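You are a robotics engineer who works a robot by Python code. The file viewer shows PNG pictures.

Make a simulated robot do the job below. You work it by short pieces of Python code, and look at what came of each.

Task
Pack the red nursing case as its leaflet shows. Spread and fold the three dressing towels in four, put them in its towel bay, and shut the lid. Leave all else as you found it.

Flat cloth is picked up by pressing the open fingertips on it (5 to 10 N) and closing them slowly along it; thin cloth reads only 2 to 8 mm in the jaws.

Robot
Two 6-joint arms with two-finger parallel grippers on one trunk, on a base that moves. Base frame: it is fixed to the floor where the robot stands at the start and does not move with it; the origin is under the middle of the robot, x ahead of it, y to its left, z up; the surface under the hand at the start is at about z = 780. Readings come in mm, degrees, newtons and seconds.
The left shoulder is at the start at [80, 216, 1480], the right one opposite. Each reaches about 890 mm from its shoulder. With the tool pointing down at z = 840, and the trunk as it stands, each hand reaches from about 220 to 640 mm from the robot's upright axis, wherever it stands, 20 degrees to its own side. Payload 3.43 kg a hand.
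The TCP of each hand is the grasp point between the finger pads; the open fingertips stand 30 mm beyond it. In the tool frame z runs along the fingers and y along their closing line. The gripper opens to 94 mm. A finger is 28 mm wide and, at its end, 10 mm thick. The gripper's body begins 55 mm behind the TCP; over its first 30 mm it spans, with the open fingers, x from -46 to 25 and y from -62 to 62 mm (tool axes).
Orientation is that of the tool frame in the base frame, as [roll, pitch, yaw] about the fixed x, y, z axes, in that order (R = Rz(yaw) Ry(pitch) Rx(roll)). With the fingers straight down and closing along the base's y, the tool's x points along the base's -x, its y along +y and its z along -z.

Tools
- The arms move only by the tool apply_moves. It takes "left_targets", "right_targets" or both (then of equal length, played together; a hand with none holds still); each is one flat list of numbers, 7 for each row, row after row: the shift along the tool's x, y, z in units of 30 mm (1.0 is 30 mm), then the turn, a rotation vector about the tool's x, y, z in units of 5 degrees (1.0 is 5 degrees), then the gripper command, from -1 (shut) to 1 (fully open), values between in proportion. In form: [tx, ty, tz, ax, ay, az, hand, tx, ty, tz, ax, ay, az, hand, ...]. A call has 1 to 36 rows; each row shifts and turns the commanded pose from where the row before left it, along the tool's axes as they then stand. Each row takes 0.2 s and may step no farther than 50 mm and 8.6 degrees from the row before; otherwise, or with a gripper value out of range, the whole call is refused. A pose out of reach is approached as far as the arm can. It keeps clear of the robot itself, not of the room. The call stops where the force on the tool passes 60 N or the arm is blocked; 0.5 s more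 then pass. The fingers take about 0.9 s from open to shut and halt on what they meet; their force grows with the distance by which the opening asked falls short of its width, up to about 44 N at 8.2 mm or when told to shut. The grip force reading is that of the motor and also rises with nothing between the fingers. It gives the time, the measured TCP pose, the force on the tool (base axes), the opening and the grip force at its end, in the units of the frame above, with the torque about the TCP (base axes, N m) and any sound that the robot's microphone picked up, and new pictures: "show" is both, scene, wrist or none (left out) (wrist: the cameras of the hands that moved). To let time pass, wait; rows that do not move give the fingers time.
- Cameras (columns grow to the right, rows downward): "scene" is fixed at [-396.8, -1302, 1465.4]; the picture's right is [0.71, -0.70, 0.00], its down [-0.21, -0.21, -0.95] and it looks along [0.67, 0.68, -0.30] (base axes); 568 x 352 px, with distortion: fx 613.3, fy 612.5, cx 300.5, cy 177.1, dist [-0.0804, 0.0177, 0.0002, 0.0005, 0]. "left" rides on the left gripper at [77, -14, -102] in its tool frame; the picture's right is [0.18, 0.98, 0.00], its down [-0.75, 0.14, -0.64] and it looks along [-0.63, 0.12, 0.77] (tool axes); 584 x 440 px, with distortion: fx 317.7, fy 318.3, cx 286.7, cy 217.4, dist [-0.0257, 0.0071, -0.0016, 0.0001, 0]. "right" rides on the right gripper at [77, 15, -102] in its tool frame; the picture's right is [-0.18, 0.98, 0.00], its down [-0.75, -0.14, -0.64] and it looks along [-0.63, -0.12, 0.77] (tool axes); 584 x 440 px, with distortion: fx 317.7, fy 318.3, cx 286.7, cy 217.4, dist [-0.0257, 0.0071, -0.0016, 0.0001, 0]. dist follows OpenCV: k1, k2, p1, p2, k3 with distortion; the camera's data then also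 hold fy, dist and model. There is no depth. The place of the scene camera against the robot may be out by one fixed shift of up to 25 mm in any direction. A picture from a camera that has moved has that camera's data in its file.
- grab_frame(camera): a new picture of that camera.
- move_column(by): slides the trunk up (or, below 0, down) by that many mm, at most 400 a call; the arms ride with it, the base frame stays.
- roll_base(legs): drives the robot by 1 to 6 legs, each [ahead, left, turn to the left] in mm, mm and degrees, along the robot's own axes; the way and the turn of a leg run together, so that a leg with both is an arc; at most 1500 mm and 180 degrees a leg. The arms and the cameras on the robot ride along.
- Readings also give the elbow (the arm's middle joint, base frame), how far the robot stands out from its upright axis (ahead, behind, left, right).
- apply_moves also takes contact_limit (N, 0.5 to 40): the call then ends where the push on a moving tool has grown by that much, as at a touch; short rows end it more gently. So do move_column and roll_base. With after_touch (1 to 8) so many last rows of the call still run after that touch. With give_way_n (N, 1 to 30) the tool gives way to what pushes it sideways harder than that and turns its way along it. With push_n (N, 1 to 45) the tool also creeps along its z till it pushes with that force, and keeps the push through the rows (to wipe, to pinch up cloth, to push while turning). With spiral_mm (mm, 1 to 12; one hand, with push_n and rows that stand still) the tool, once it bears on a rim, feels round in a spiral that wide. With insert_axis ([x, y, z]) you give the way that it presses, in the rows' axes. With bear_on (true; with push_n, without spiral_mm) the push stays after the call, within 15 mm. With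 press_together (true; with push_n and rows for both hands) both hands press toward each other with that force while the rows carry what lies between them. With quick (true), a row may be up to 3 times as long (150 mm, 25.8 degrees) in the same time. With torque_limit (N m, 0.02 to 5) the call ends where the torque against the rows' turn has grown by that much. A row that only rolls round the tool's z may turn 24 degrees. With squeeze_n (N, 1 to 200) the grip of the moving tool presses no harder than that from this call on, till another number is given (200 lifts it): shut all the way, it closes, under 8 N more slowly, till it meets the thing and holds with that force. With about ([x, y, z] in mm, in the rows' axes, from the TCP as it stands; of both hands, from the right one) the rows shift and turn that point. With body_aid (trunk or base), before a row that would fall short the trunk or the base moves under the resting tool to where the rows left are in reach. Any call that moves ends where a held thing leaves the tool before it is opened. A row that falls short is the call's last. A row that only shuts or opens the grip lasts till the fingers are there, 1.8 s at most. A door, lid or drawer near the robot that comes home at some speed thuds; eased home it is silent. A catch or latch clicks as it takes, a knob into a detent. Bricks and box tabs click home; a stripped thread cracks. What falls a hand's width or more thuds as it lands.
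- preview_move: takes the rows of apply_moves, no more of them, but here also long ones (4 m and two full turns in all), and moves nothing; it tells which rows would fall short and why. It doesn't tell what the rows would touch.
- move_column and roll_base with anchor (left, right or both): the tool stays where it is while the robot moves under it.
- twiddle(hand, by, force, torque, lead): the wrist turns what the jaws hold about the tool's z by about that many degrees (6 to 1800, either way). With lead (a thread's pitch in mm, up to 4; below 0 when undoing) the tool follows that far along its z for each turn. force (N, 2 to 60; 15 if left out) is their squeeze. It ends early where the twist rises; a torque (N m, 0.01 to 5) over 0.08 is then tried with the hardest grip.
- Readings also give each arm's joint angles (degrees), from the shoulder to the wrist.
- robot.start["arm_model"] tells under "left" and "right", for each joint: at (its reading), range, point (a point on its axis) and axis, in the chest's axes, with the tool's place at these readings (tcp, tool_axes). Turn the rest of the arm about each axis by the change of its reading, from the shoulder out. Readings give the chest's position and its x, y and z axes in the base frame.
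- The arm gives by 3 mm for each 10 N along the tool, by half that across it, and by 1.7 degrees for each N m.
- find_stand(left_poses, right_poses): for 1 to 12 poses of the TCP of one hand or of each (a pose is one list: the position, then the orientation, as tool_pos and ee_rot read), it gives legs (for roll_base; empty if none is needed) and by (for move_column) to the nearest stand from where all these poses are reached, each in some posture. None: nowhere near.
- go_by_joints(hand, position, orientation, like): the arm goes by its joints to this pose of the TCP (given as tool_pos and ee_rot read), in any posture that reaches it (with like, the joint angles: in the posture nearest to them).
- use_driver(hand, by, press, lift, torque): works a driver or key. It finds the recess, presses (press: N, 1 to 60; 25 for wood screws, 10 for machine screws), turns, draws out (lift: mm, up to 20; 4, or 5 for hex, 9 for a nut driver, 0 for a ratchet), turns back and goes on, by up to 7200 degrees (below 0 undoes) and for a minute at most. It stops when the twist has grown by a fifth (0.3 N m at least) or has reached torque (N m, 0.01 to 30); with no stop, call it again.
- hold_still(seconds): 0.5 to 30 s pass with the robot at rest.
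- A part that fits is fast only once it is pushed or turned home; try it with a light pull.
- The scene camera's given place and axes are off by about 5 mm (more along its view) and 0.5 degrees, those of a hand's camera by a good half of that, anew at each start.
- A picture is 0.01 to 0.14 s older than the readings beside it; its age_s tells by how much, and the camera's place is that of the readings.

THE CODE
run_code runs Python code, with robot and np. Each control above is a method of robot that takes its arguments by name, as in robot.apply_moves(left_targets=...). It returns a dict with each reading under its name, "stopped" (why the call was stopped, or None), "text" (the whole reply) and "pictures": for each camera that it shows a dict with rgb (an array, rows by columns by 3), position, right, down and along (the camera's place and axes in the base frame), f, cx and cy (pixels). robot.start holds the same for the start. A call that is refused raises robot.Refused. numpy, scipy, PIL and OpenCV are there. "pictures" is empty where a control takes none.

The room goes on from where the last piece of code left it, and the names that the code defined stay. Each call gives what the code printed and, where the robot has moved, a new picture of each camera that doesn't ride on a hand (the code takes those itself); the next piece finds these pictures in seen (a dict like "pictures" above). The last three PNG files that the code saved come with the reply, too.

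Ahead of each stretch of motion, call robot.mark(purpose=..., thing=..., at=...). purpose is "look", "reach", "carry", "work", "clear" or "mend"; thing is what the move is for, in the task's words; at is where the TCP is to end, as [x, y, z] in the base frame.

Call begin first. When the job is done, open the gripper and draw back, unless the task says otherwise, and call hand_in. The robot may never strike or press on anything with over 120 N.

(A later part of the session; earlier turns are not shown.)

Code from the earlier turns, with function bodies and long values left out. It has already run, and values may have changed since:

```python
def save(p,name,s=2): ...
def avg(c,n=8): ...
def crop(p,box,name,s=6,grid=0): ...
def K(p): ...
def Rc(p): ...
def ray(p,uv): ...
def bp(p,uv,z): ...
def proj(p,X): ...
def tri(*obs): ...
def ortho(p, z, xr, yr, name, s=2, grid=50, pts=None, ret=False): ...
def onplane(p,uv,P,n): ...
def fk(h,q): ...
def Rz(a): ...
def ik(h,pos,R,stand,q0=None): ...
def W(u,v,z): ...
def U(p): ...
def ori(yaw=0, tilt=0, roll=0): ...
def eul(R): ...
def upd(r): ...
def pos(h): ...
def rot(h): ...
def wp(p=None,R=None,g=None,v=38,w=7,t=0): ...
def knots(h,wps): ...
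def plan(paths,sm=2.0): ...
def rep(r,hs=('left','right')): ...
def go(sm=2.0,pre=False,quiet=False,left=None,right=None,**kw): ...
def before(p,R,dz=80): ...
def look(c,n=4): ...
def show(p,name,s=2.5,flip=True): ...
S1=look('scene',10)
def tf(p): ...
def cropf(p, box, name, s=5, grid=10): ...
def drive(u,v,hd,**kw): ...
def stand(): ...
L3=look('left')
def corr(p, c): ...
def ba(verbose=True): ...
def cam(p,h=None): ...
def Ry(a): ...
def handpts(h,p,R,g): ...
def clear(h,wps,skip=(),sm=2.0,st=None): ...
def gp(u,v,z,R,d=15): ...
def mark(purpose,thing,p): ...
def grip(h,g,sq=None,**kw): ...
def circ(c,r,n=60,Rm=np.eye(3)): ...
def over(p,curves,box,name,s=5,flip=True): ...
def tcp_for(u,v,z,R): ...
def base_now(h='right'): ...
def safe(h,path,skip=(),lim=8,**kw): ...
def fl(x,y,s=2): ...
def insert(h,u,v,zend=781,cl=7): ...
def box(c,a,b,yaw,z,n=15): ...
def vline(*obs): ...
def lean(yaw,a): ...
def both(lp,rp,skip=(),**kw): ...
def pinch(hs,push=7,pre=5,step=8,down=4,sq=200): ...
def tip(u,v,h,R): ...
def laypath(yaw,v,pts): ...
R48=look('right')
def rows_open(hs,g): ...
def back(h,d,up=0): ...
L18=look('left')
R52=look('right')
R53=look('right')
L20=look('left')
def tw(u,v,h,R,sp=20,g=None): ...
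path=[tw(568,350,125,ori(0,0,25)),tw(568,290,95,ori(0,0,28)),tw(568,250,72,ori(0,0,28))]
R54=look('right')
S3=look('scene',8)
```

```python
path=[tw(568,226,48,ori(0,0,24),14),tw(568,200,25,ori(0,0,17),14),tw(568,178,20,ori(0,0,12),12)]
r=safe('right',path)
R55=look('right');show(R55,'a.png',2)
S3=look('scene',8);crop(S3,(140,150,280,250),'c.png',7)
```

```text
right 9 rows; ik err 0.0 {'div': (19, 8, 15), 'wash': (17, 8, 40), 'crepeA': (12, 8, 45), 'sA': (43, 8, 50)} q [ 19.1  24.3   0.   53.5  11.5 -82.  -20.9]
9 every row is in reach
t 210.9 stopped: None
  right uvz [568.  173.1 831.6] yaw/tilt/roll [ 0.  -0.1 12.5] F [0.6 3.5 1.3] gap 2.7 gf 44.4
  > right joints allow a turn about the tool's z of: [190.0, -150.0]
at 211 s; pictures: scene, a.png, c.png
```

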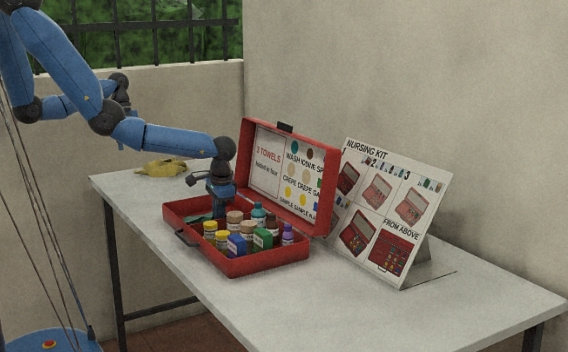

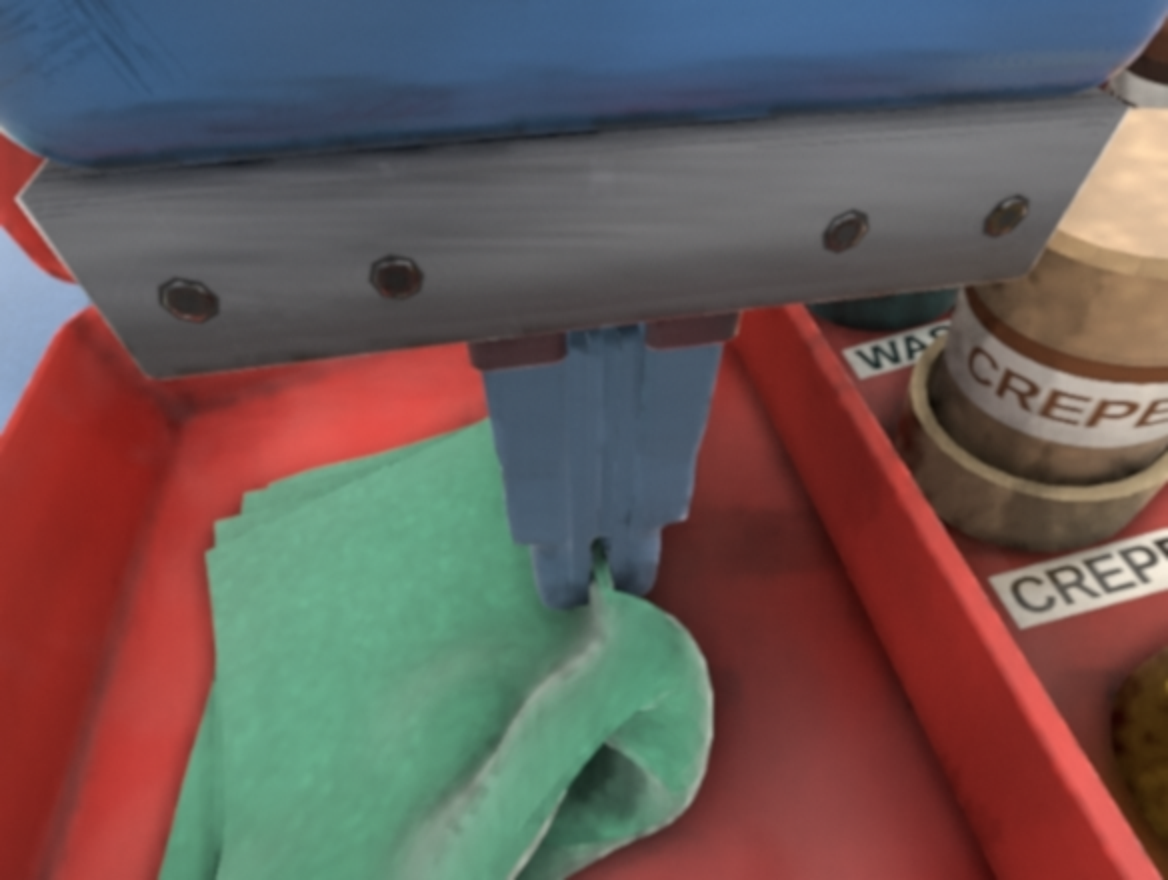

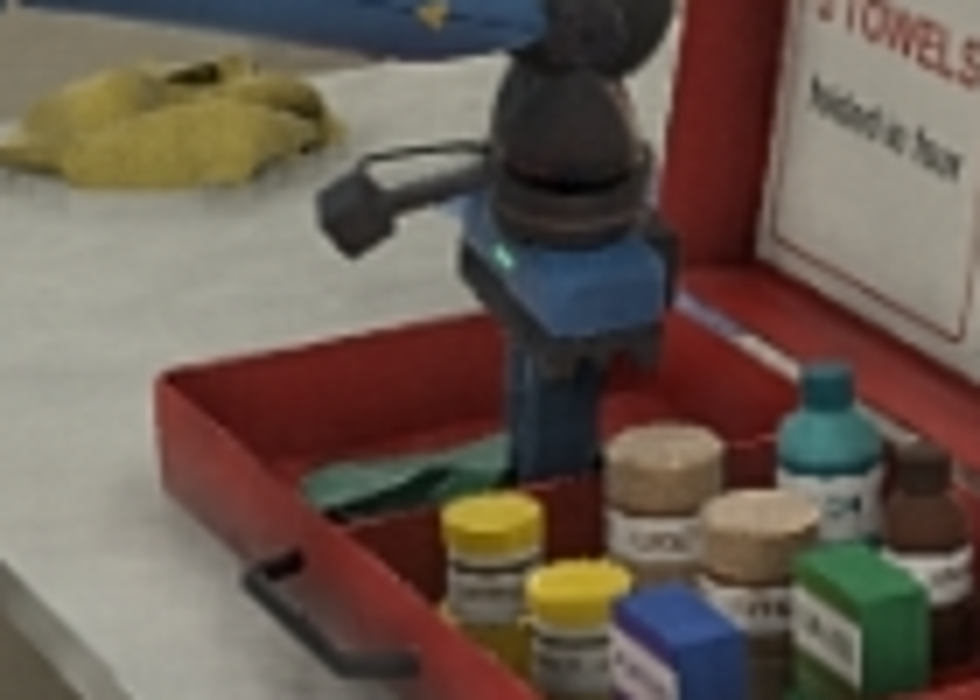

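```python
mark('clear','green towel',W(520,240,940))
r=rows_open(['right'],18)
path=[tw(568,168,48,ori(0,0,12),14),tw(555,185,100,ori(0,0,6),25,40),wp(W(520,235,945),ori(0,0),56,v=30)]
r=safe('right',path)
R56=look('right');show(R56,'a.png',2);ortho(cam(R56),795,(440,700),(100,340),'b.png',4,25)
S3=look('scene',8);crop(S3,(140,150,280,250),'c.png',7)
```

```text
t 211.9 stopped: None
  right uvz [568.  172.1 830.4] yaw/tilt/roll [-0.1 -0.2 12.5] F [ 0.2  2.  -0.1] gap 17.7 gf 0.1
  > right joints allow a turn about the tool's z of: [190.0, -150.0]
right 9 rows; ik err 0.0 {'div': (8, 2, 9), 'wash': (16, 1, 40), 'crepeA': (14, 0, 45), 'sA': (44, 0, 50)} q [   7.3   10.     0.    95.9   -0.  -105.9   -7.1]
9 every row is in reach
t 214.0 stopped: None
  right uvz [519.5 235.5 944.8] yaw/tilt/roll [ 0.3  0.1 -0.4] F [ 0.9 -0.6  0.3] gap 54.6 gf 0.1
  > right joints allow a turn about the tool's z of: [180.0, -160.0]
at 214 s; pictures: scene, a.png, b.png, c.png
```

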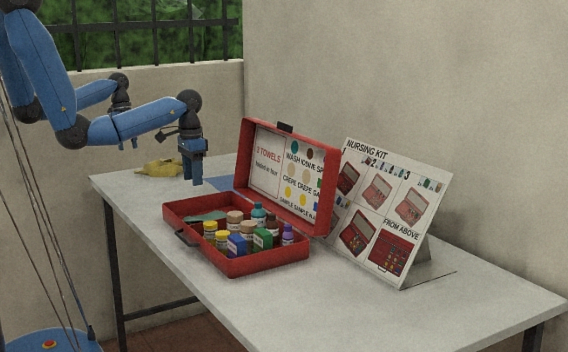

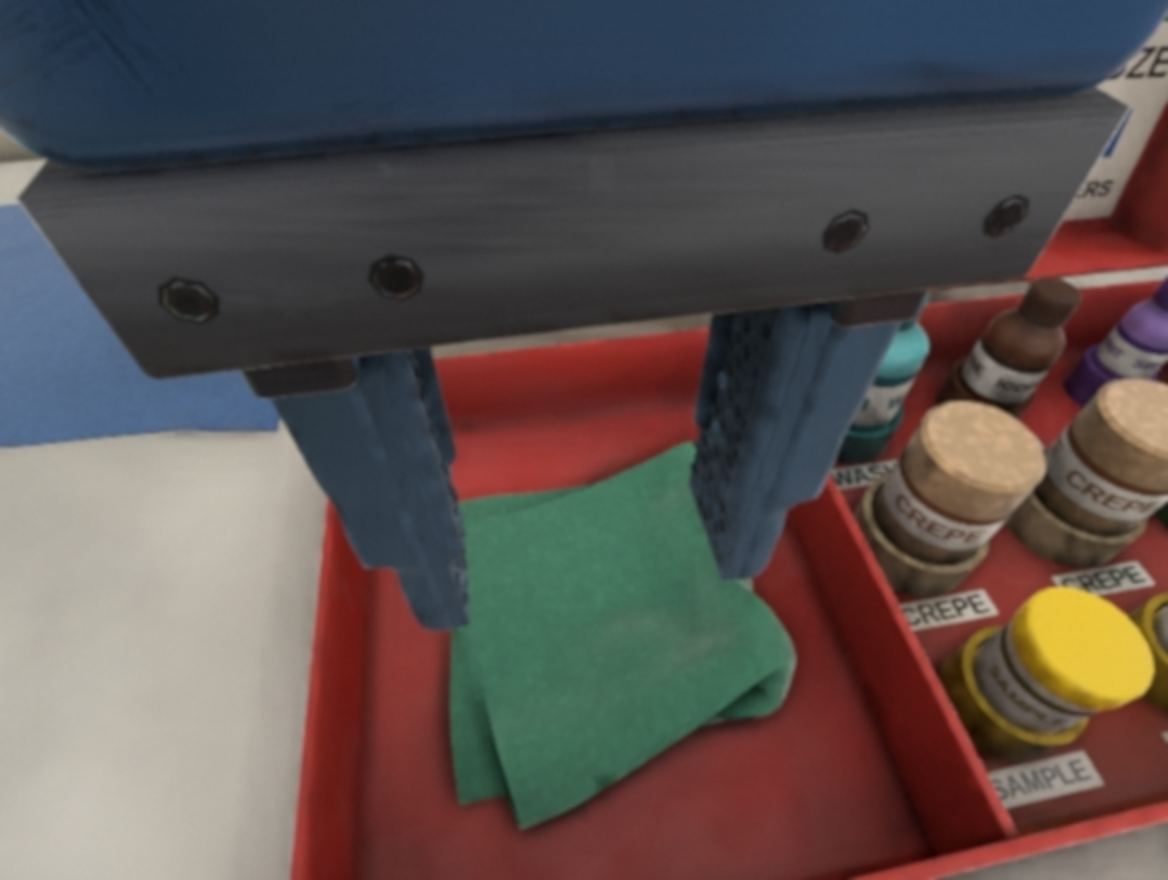

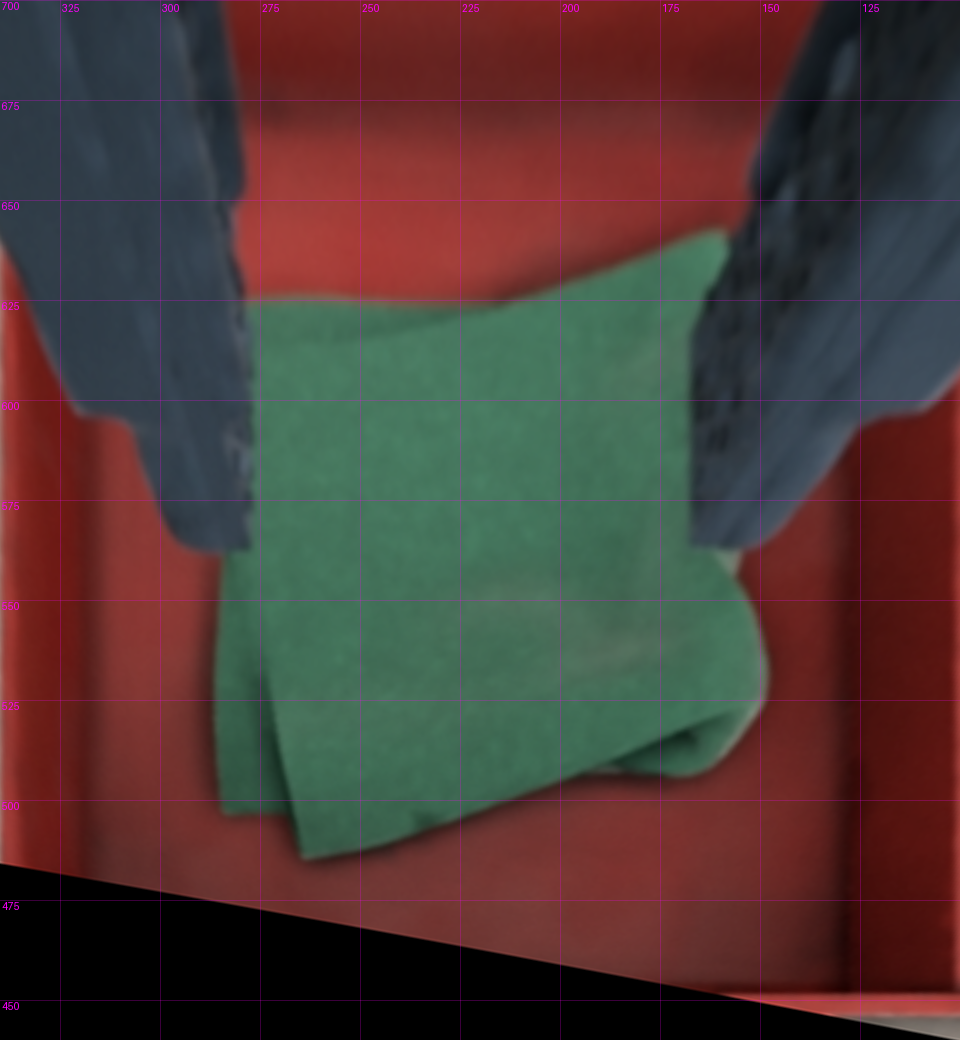

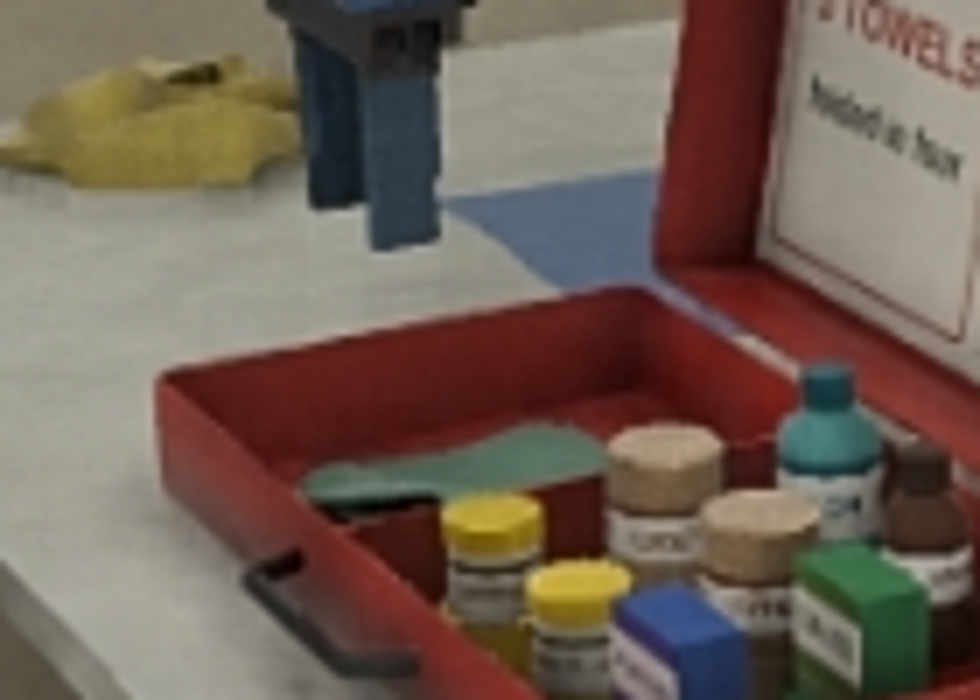

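```python
print('leg',vline((R48,fl(176,352,1.5)),(S1,(115.5,280)),(L3,fl(95,790))))
print('leg foot',bp(cam(R48),fl(143,416,1.5),0))
S4=look('scene',8);crop(S4,(0,250,220,352),'a.png',6,10)
for z in(250,):
    ortho(cam(L18),z,(-200,600),(100,1000),'b.png',1.2,50)
print(robot.find_stand(left_poses=[list(W(848,592,812))+eul(lean(-90,0))],right_poses=[list(W(838,425,812))+eul(lean(90,0))])['text'])
```

```text
leg [425.3 927.8]
leg foot [416.5 857.5   0. ]
legs: [[225.0, 0.0, 0.0]]
by: -200.0
at 214 s; pictures: scene, a.png, b.png
```

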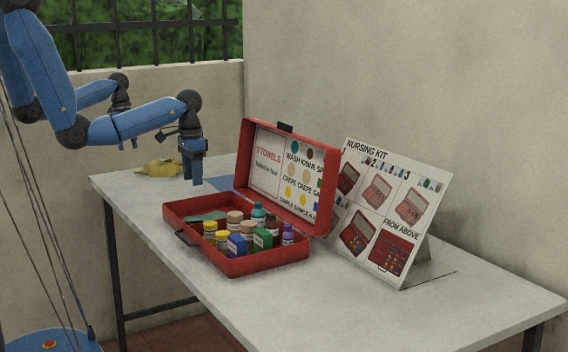

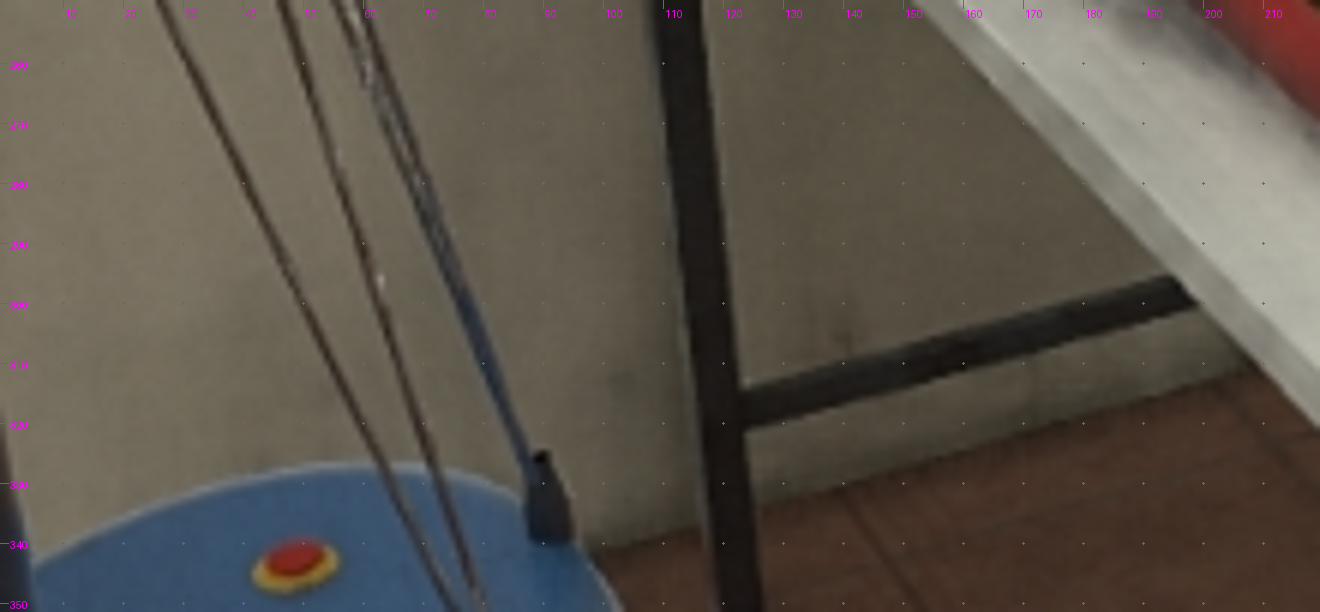

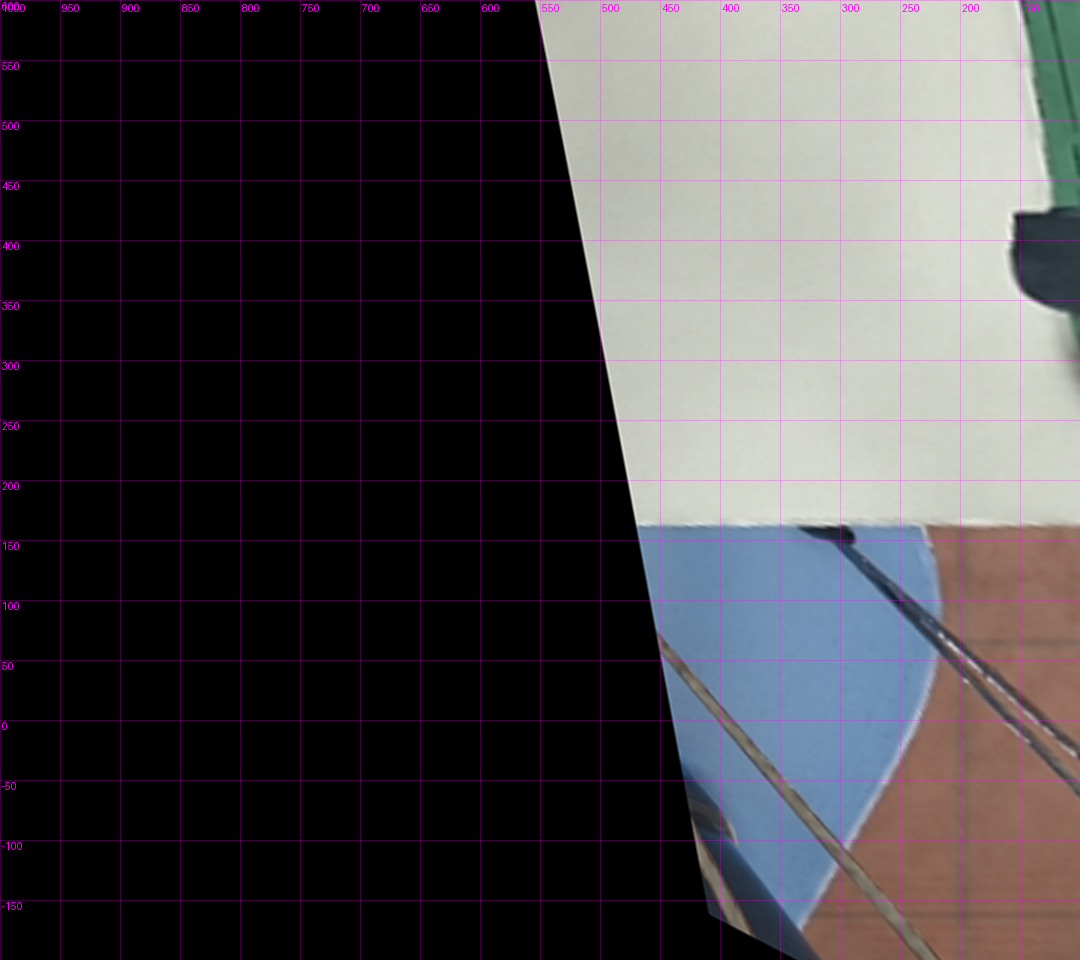

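```python
RL=lean(-92.7,0);RR=lean(87.3,0)
mark('reach','blue towel',W(838,412,812))
lp=[wp(W(565,590,995),RL,56,w=8)];rp=[wp(W(565,400,995),RR,56,w=8)]
r=both(lp,rp)
if r:
    r=drive(190,545,0)
    r=upd(robot.move_column(by=-130));rep(r)
    R57=look('right');L21=look('left')
    ortho(cam(L21),782,(650,1050),(300,700),'a.png',2.5,25);show(R57,'b.png',1.5)
```

```text
left 7 rows; ik err 0.0 {} q [ -15.8   21.1    0.    89.2   -0.  -110.3  -77.1]
right 13 rows; ik err 0.0 {} q [ -13.8   20.3    0.    90.4    0.  -110.7  -73.3]
13 every row is in reach
t 217.0 stopped: None
  left uvz [565.7 590.1 994.6] yaw/tilt/roll [-92.3  -0.2   0. ] F [ 0.8  1.7 -1.3] gap 55.9 gf 0.0
  right uvz [564.8 400.1 995.3] yaw/tilt/roll [87.1 -0.1  0. ] F [-1.1  0.6  0.1] gap 54.6 gf 0.1
  > left joints allow a turn about the tool's z of: [90.0, -240.0]
  > right joints allow a turn about the tool's z of: [240.0, -90.0]
stand [192.8 550. ] 0.40000000000000036 [308.5, 493.6, 1449.0] [590.0, 380.0, 360.0, 320.0]
t 219.0 stopped: None
  left uvz [731.7 633.2 994.1] yaw/tilt/roll [-92.5  -0.1  -0.1] F [ 0.4  1.  -2.3] gap 55.9 gf 0.1
  right uvz [730.4 443.6 994.9] yaw/tilt/roll [87.3 -0.1  0. ] F [1.2 1.1 1.6] gap 54.6 gf 0.1
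t 221.1 stopped: None
  left uvz [730.1 632.1 866. ] yaw/tilt/roll [-92.5  -0.1   0.1] F [ 0.9  1.7 -1.7] gap 55.9 gf 0.1
  right uvz [729.1 442.8 866.2] yaw/tilt/roll [87.3 -0.  -0.2] F [ 0.1 -0.5 -0.1] gap 54.6 gf 0.1
at 221 s; pictures: scene, a.png, b.png
```

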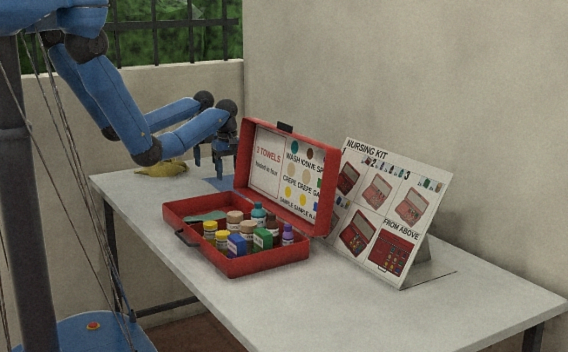

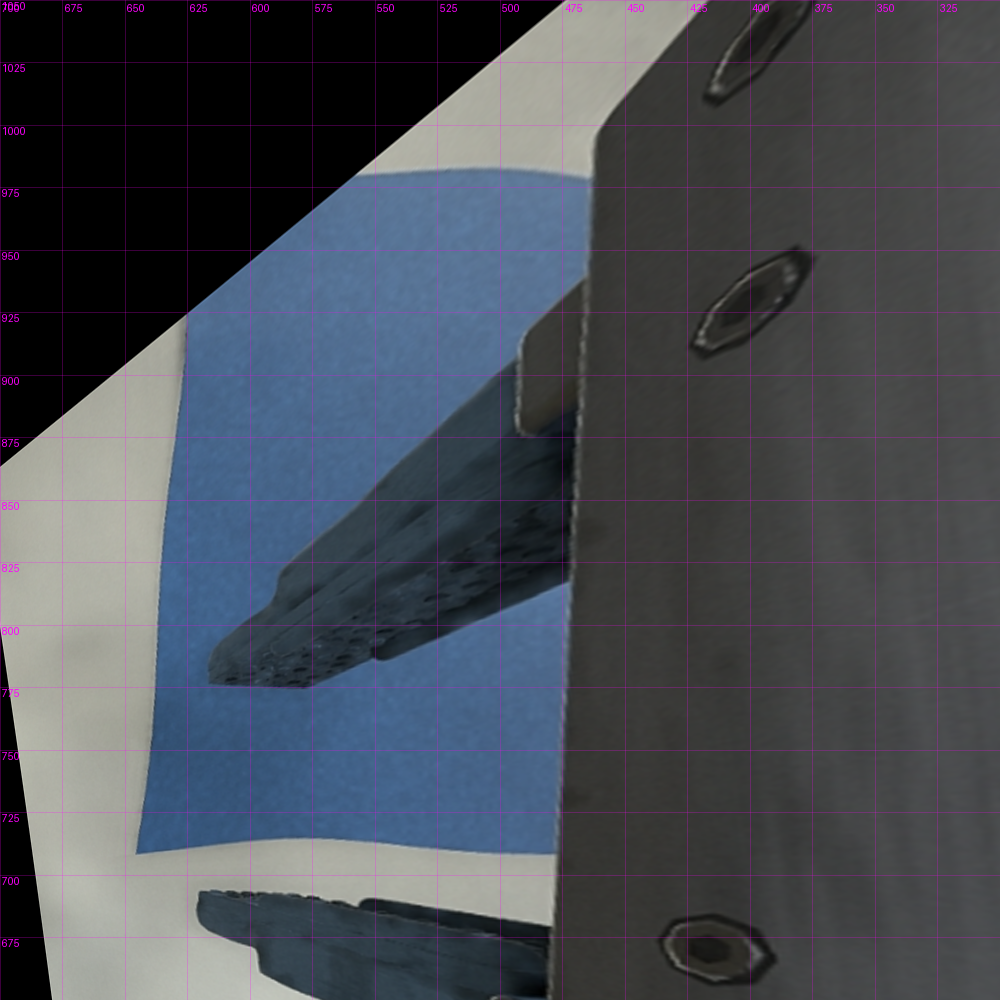

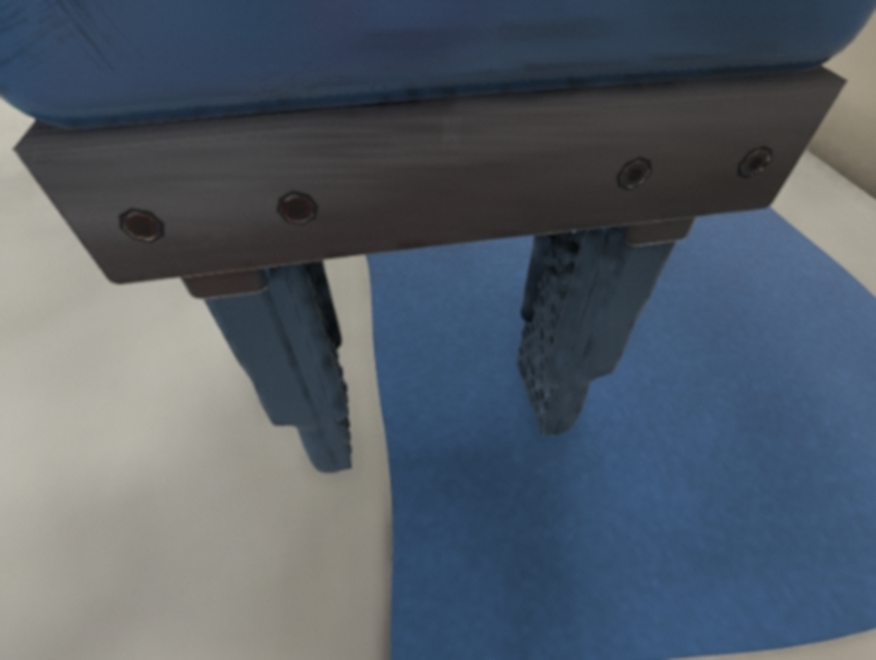

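```python
lp=[wp(W(815,625,855),v=32),wp(W(846,597,838),RL,v=25),wp(W(846,597,821),v=16)]
rp=[wp(W(812,438,855),v=32),wp(W(837,408,838),RR,v=25),wp(W(837,408,821),v=16)]
r=both(lp,rp)
if r:
    mark('work','blue towel',W(837,408,812))
    r=pinch(['left','right'],pre=4)
    R58=look('right');L22=look('left');show(R58,'a.png',1.5);show(L22,'b.png',1.5)
```

```text
left 8 rows; ik err 0.0 {} q [-16.8  46.3   0.   37.7  -0.  -84.  -76.3]
right 8 rows; ik err 0.0 {'lid': (21, 7, 96)} q [ -7.   37.4   0.   54.2   0.  -91.6 -79.9]
8 every row is in reach
t 223.2 stopped: None
  left uvz [846.  597.4 819.8] yaw/tilt/roll [-92.5  -0.1  -0. ] F [-0.7  1.2 -1.1] gap 55.9 gf 0.1
  right uvz [836.7 407.7 820.6] yaw/tilt/roll [87.3 -0.   0.1] F [-2.2  1.9  0.5] gap 54.6 gf 0.0
  > left joints allow a turn about the tool's z of: [90.0, -240.0]
  > right joints allow a turn about the tool's z of: [250.0, -90.0]
t 231.6 stopped: None
  left uvz [846.8 596.8 811.4] yaw/tilt/roll [-92.9  -0.2   0.3] F [0.3 0.5 8.7] gap 2.0 gf 25.5
  right uvz [836.5 408.1 812. ] yaw/tilt/roll [87.2 -0.  -0.3] F [0.8 2.3 6.5] gap 1.9 gf 38.1
  > left joints allow a turn about the tool's z of: [90.0, -240.0]
  > right joints allow a turn about the tool's z of: [250.0, -90.0]
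at 232 s; pictures: scene, a.png, b.png
```

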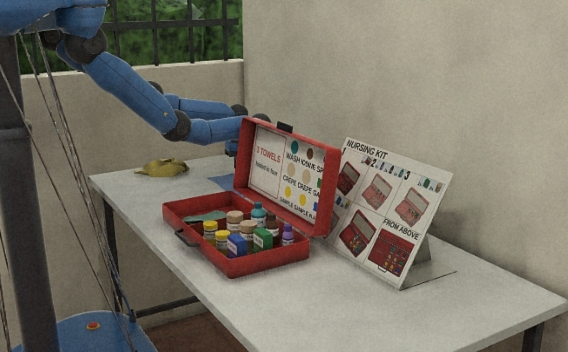

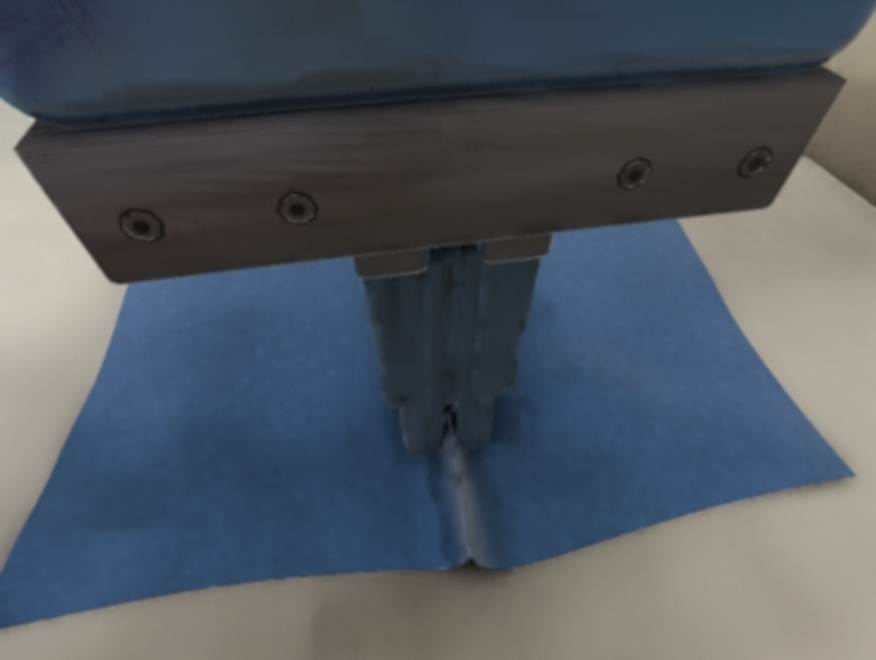

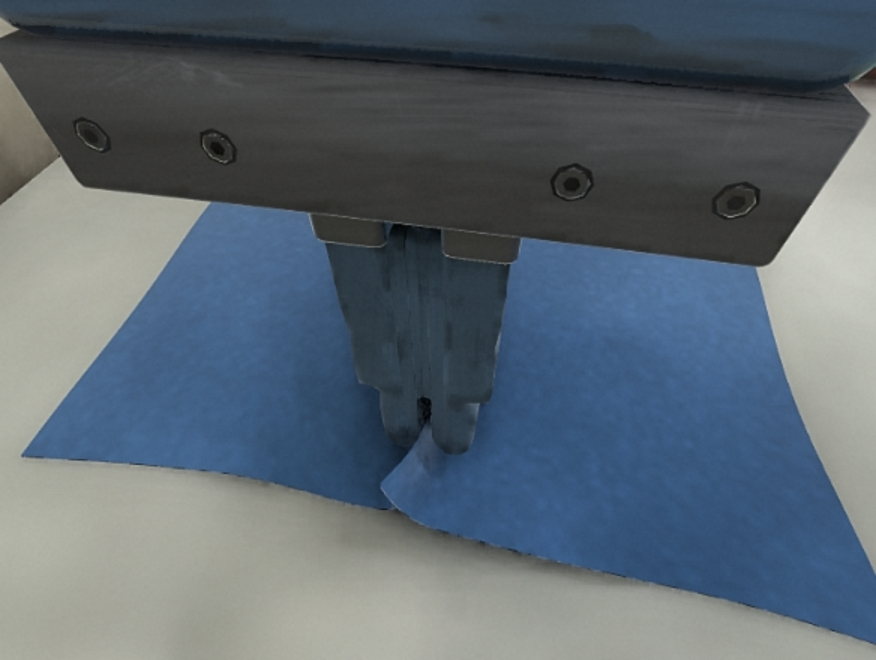

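```python
lp=[wp(W(846,603,850),v=18),wp(W(835,637,915),lean(-91,0),v=26),wp(W(800,637.3,946),lean(-90,0),v=26)]
rp=[wp(W(836,414,850),v=18),wp(W(831,448,915),lean(89,0),v=26),wp(W(800,448,946),lean(90,0),v=26)]
pts=[(765,104,8,22),(690,30,30,22),(660,16,36,16)]
r=both(lp+laypath(-90,637.3,pts),rp+laypath(90,448,pts))
R59=look('right');L23=look('left');show(R59,'a.png',1.5);show(L23,'b.png',1.5)
```

```text
left 19 rows; ik err 0.0 {} q [-27.5 -11.5   0.  113.6 -16.6 -70.  -61.7]
right 19 rows; ik err 0.0 {'lid': (22, 0, 96)} q [-24.1 -13.    0.  114.9 -15.1 -69.1 -64.2]
19 every row is in reach
t 235.8 stopped: None
  left uvz [641.2 637.1 817. ] yaw/tilt/roll [-89.9   0.1  35.7] F [-0.6 -0.7  0. ] gap 2.0 gf 26.0
  right uvz [642.3 447.5 819.4] yaw/tilt/roll [ 90.   -0.  -35.8] F [0.3 0.4 0.5] gap 1.9 gf 37.9
  > left joints allow a turn about the tool's z of: [110.0, -230.0]
  > right joints allow a turn about the tool's z of: [230.0, -100.0]
at 236 s; pictures: scene, a.png, b.png
```

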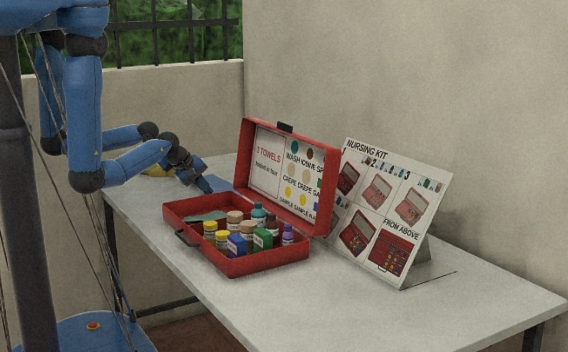

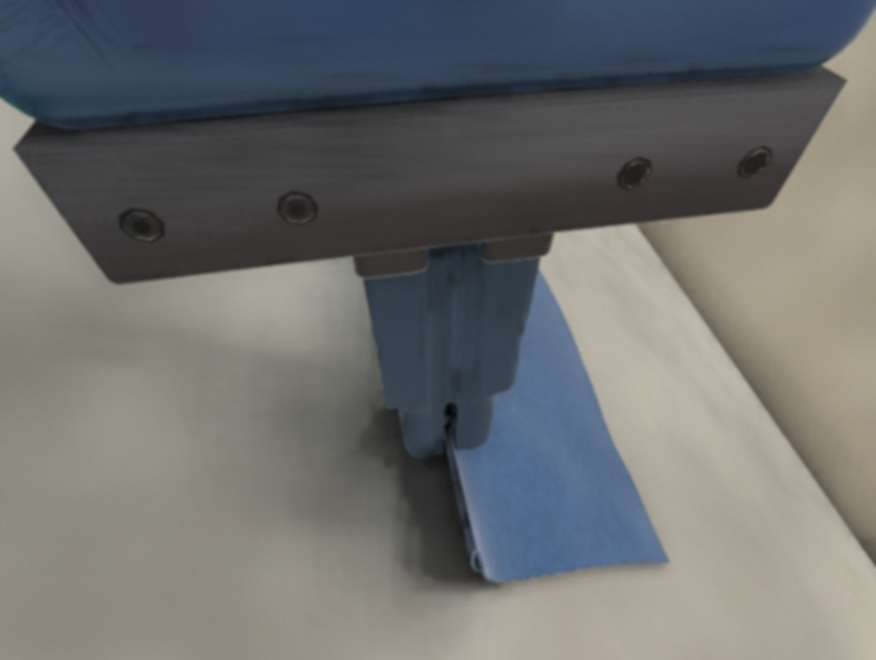

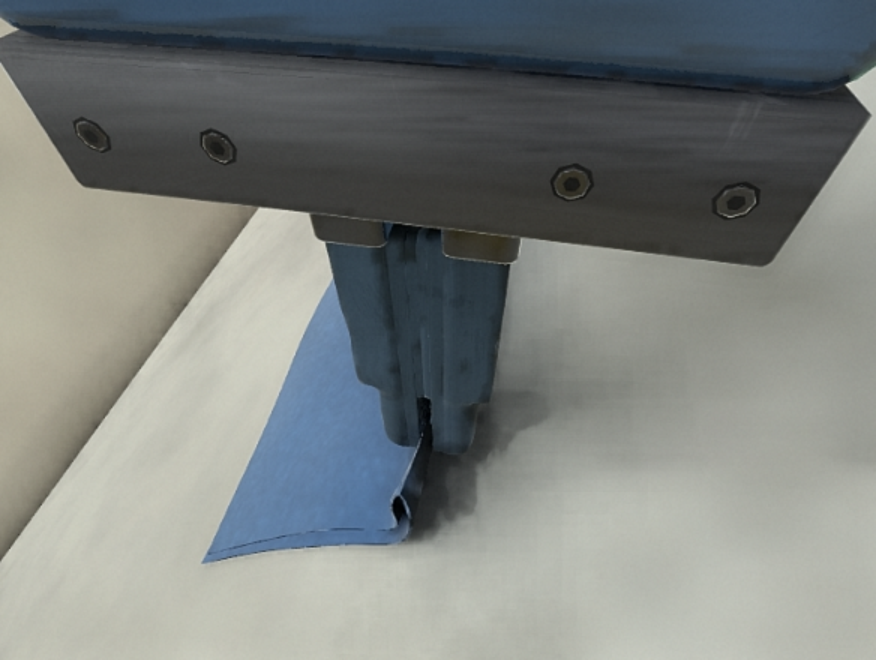

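```python
mark('clear','blue towel',W(690,538,890))
r=go(left=[wp(pos('left')+[0,0,4],g=16,t=3)],right=[wp(pos('right')+[0,0,2],g=16,t=3)],sm=1)
lp=[wp(back('left',30,-4),v=16),wp(back('left',55,15),v=25),wp(W(590,790,915),ori(-10,18),45,w=8)]
rp=[wp(back('right',30,-4),v=16),wp(back('right',55,15),v=25),wp(W(690,538,895),ori(0,0),64,w=8)]
r=both(lp,rp)
R60=look('right');L24=look('left')
ortho(cam(R60),784,(590,850),(370,710),'a.png',3.5,25);show(L24,'b.png',2)
```

```text
t 237.1 stopped: None
  left uvz [641.4 637.2 821.1] yaw/tilt/roll [-89.9   0.1  35.5] F [-0.9  0.3 -0.6] gap 16.2 gf 0.0
  right uvz [642.6 447.3 820.8] yaw/tilt/roll [ 90.   -0.  -35.7] F [ 0.6 -0.5 -0.6] gap 16.0 gf 0.0
  > left joints allow a turn about the tool's z of: [110.0, -230.0]
  > right joints allow a turn about the tool's z of: [230.0, -100.0]
left 16 rows; ik err 0.0 {} q [   7.3   -9.1    0.   134.6    5.7 -108.2  -15.1]
right 18 rows; ik err 4.3 {} q [ -25.6   20.1    0.    95.8    0.  -115.    26. ]
18 right hand would fall short: row 17 (row 17: joint 5 at its end (1 is at the shoulder); short by 7.0 mm and 6.0 degrees; the last pose is in reach with the trunk moved by 50.0 mm; with body_aid the robot looks for a place from which the rows are in reach)
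NOT RUN
at 237 s; pictures: scene, a.png, b.png
```

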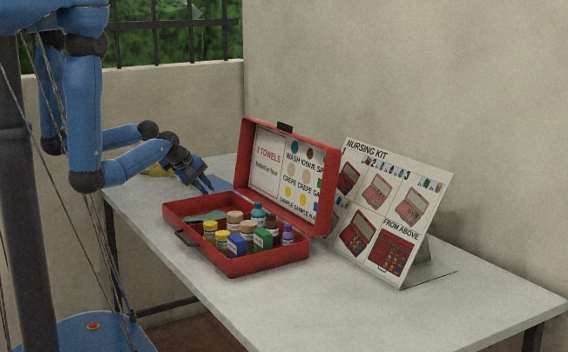

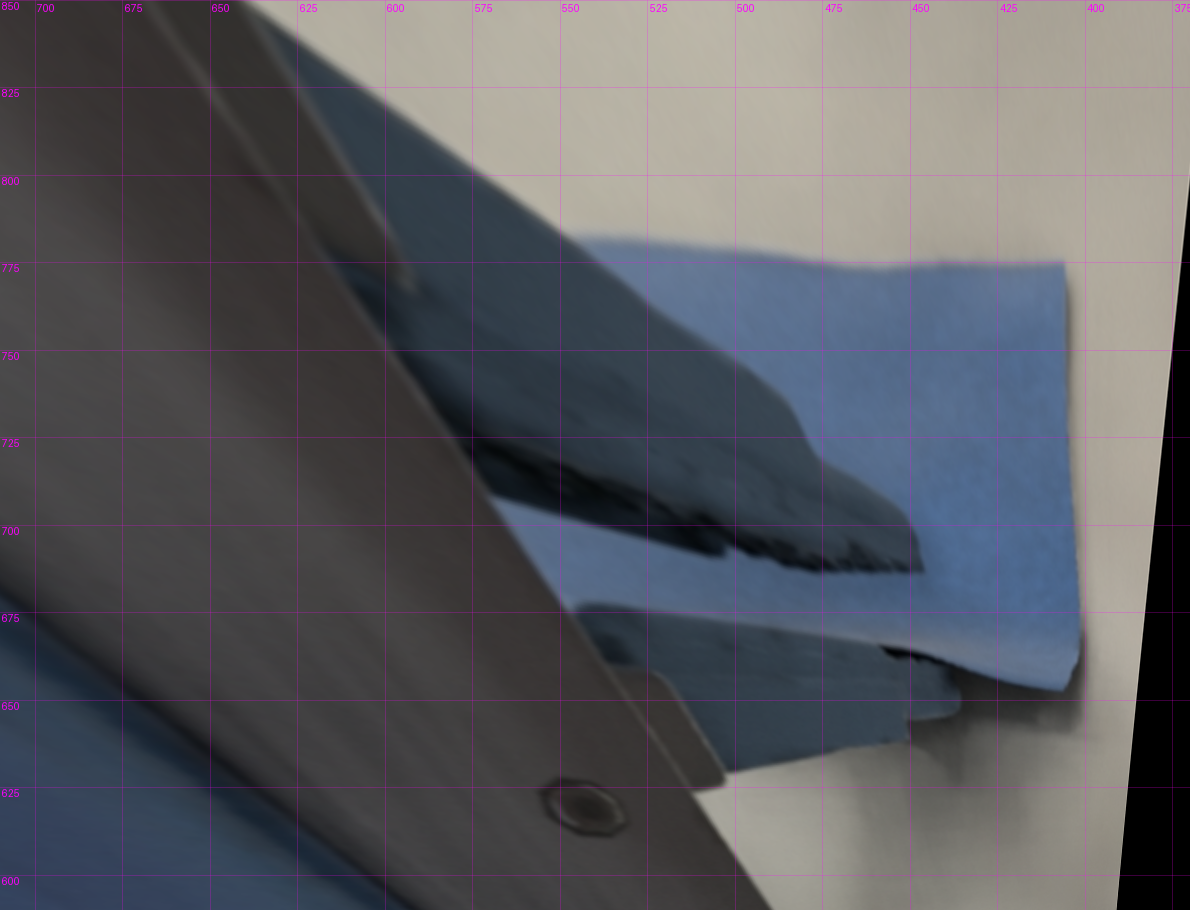

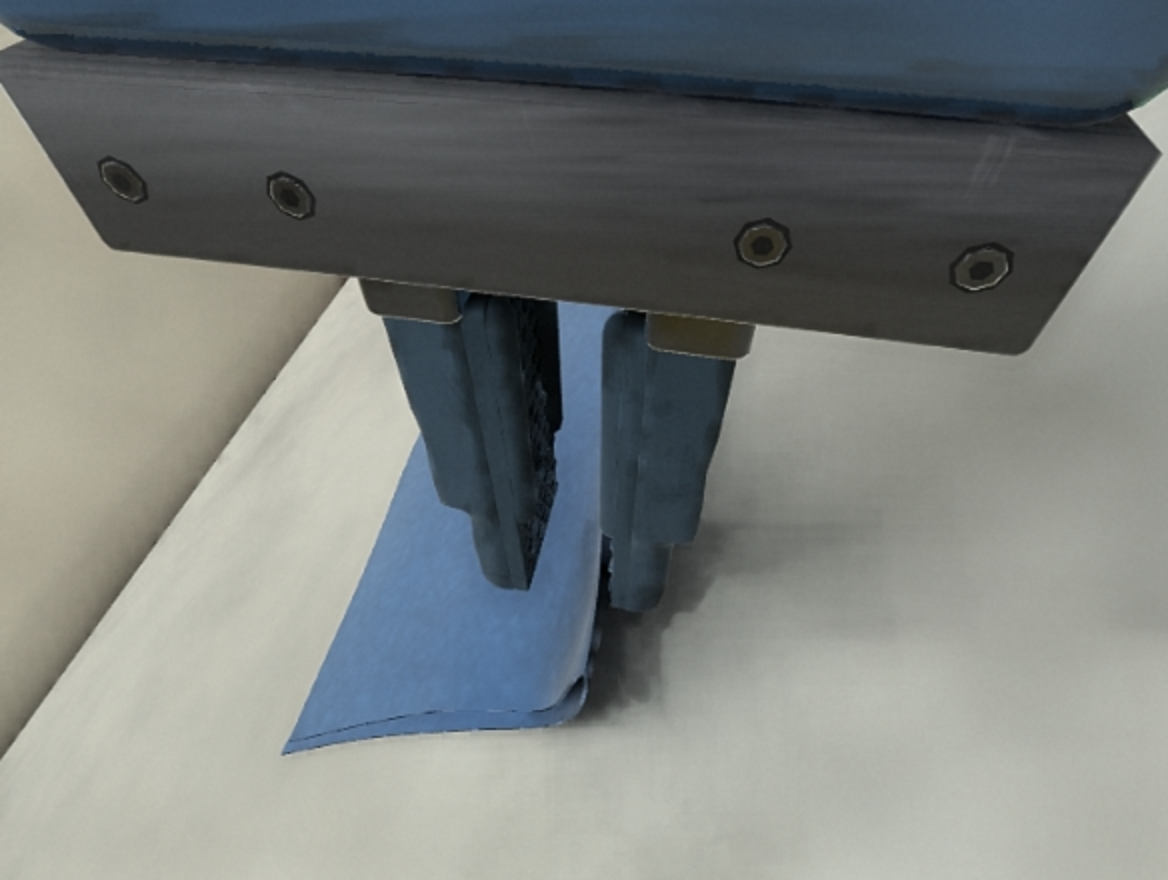

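```python
rp=[wp(back('right',30,-4),v=16),wp(back('right',55,15),v=25),wp(W(692,540,878),ori(0,5),64,w=8)]
r=both(lp,rp)
R60=look('right');L24=look('left')
ortho(cam(R60),784,(590,850),(370,710),'a.png',3.5,25);show(L24,'b.png',2)
```

```text
left 16 rows; ik err 0.0 {} q [   7.3   -9.1    0.   134.6    5.7 -108.2  -15.1]
right 18 rows; ik err 0.0 {} q [ -26.7   17.7    0.    96.6   -2.4 -109.8   26.2]
18 every row is in reach
t 241.5 stopped: None
  left uvz [589.5 789.8 914.7] yaw/tilt/roll [-10.   18.2   0.2] F [-1.3  0.3 -0.6] gap 46.1 gf 0.2
  right uvz [692.  540.3 877.8] yaw/tilt/roll [ 0.1  4.9 -0.2] F [-0.2  0.4  1.8] gap 63.1 gf 0.0
  > left joints allow a turn about the tool's z of: [150.0, -180.0]
  > right joints allow a turn about the tool's z of: [140.0, -190.0]
at 241 s; pictures: scene, a.png, b.png
```

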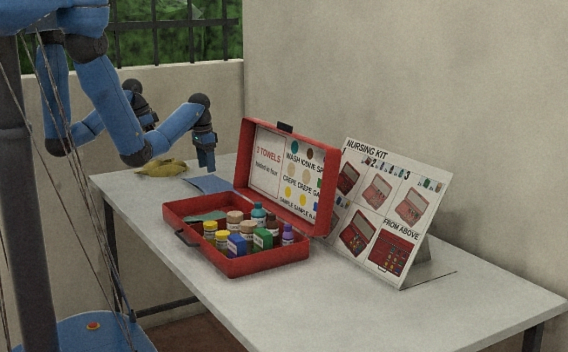

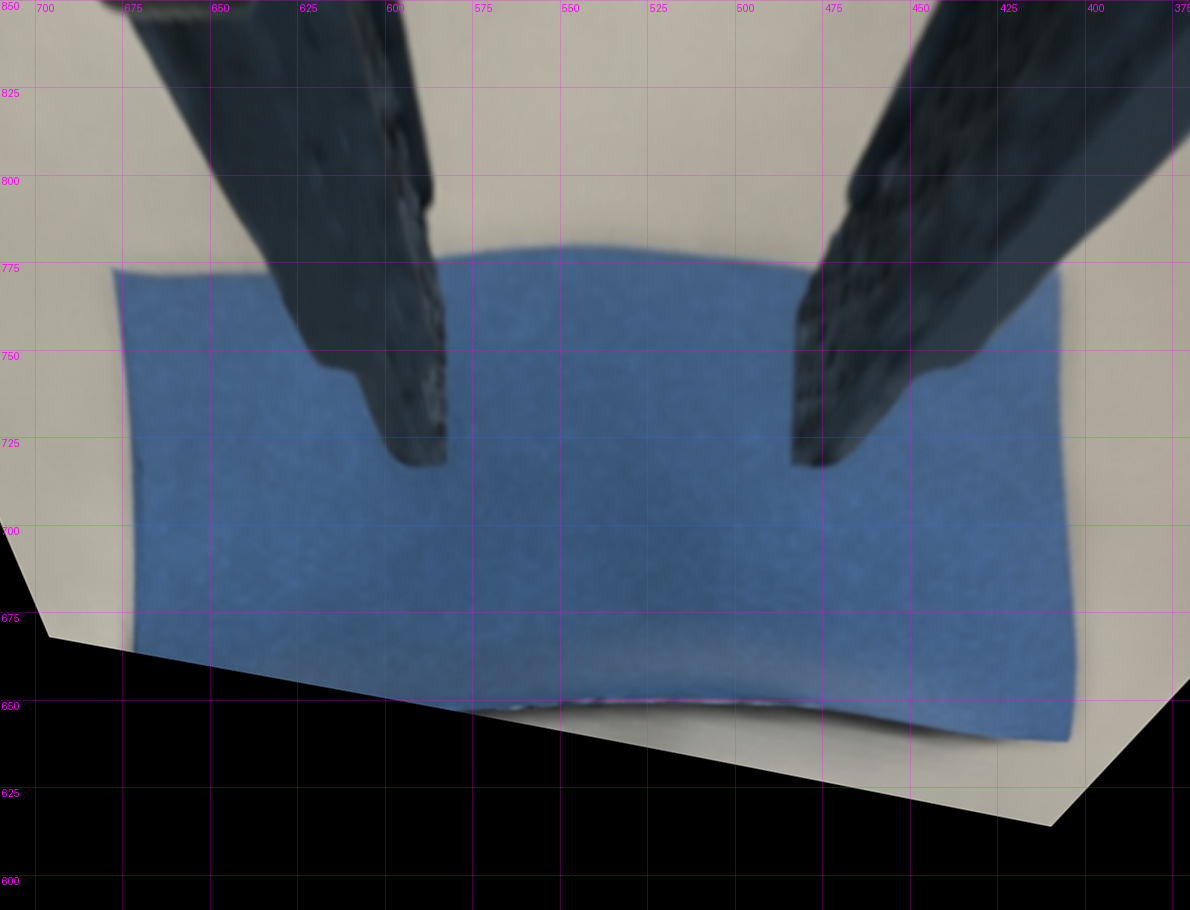

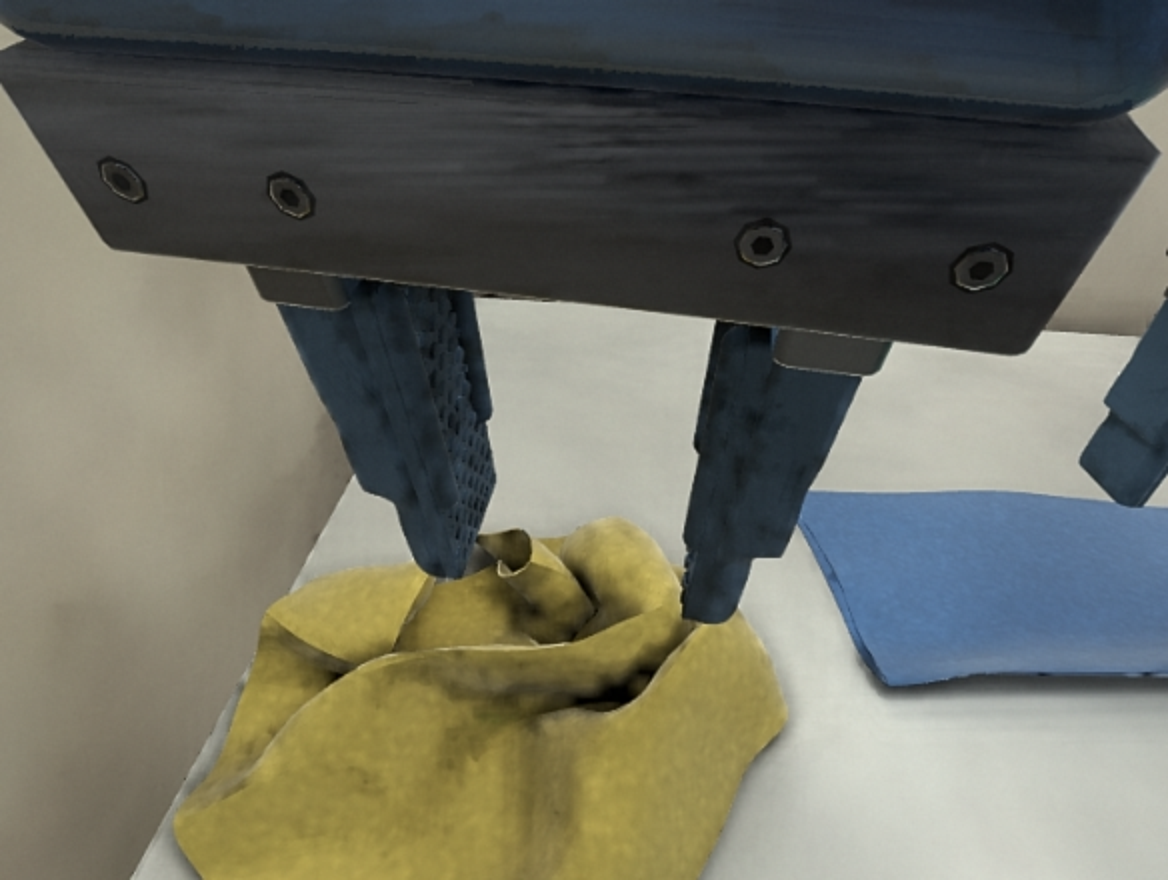

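```python
mark('work','blue towel',W(698,539.5,812))
r=safe('right',[wp(W(698,539.5,845),ori(0,0),60,v=22),wp(W(698,539.5,822),v=16)])
r=pinch(['right'],push=8,pre=4)
R61=look('right');show(R61,'a.png',2)
```

```text
right 5 rows; ik err 0.0 {} q [ -25.4   19.1    0.    84.3    0.  -103.4   25.8]
5 every row is in reach
t 242.7 stopped: None
  right uvz [698.6 539.9 821.9] yaw/tilt/roll [ 0.1 -0.2  0.2] F [-0.9  1.4 -0.1] gap 60.0 gf 0.0
  > right joints allow a turn about the tool's z of: [140.0, -190.0]
t 247.4 stopped: None
  right uvz [698.2 539.8 812.3] yaw/tilt/roll [0.  0.2 0.5] F [-1.   0.4  7.8] gap 11.7 gf 35.9
  > right joints allow a turn about the tool's z of: [140.0, -190.0]
at 247 s; pictures: scene, a.png
```

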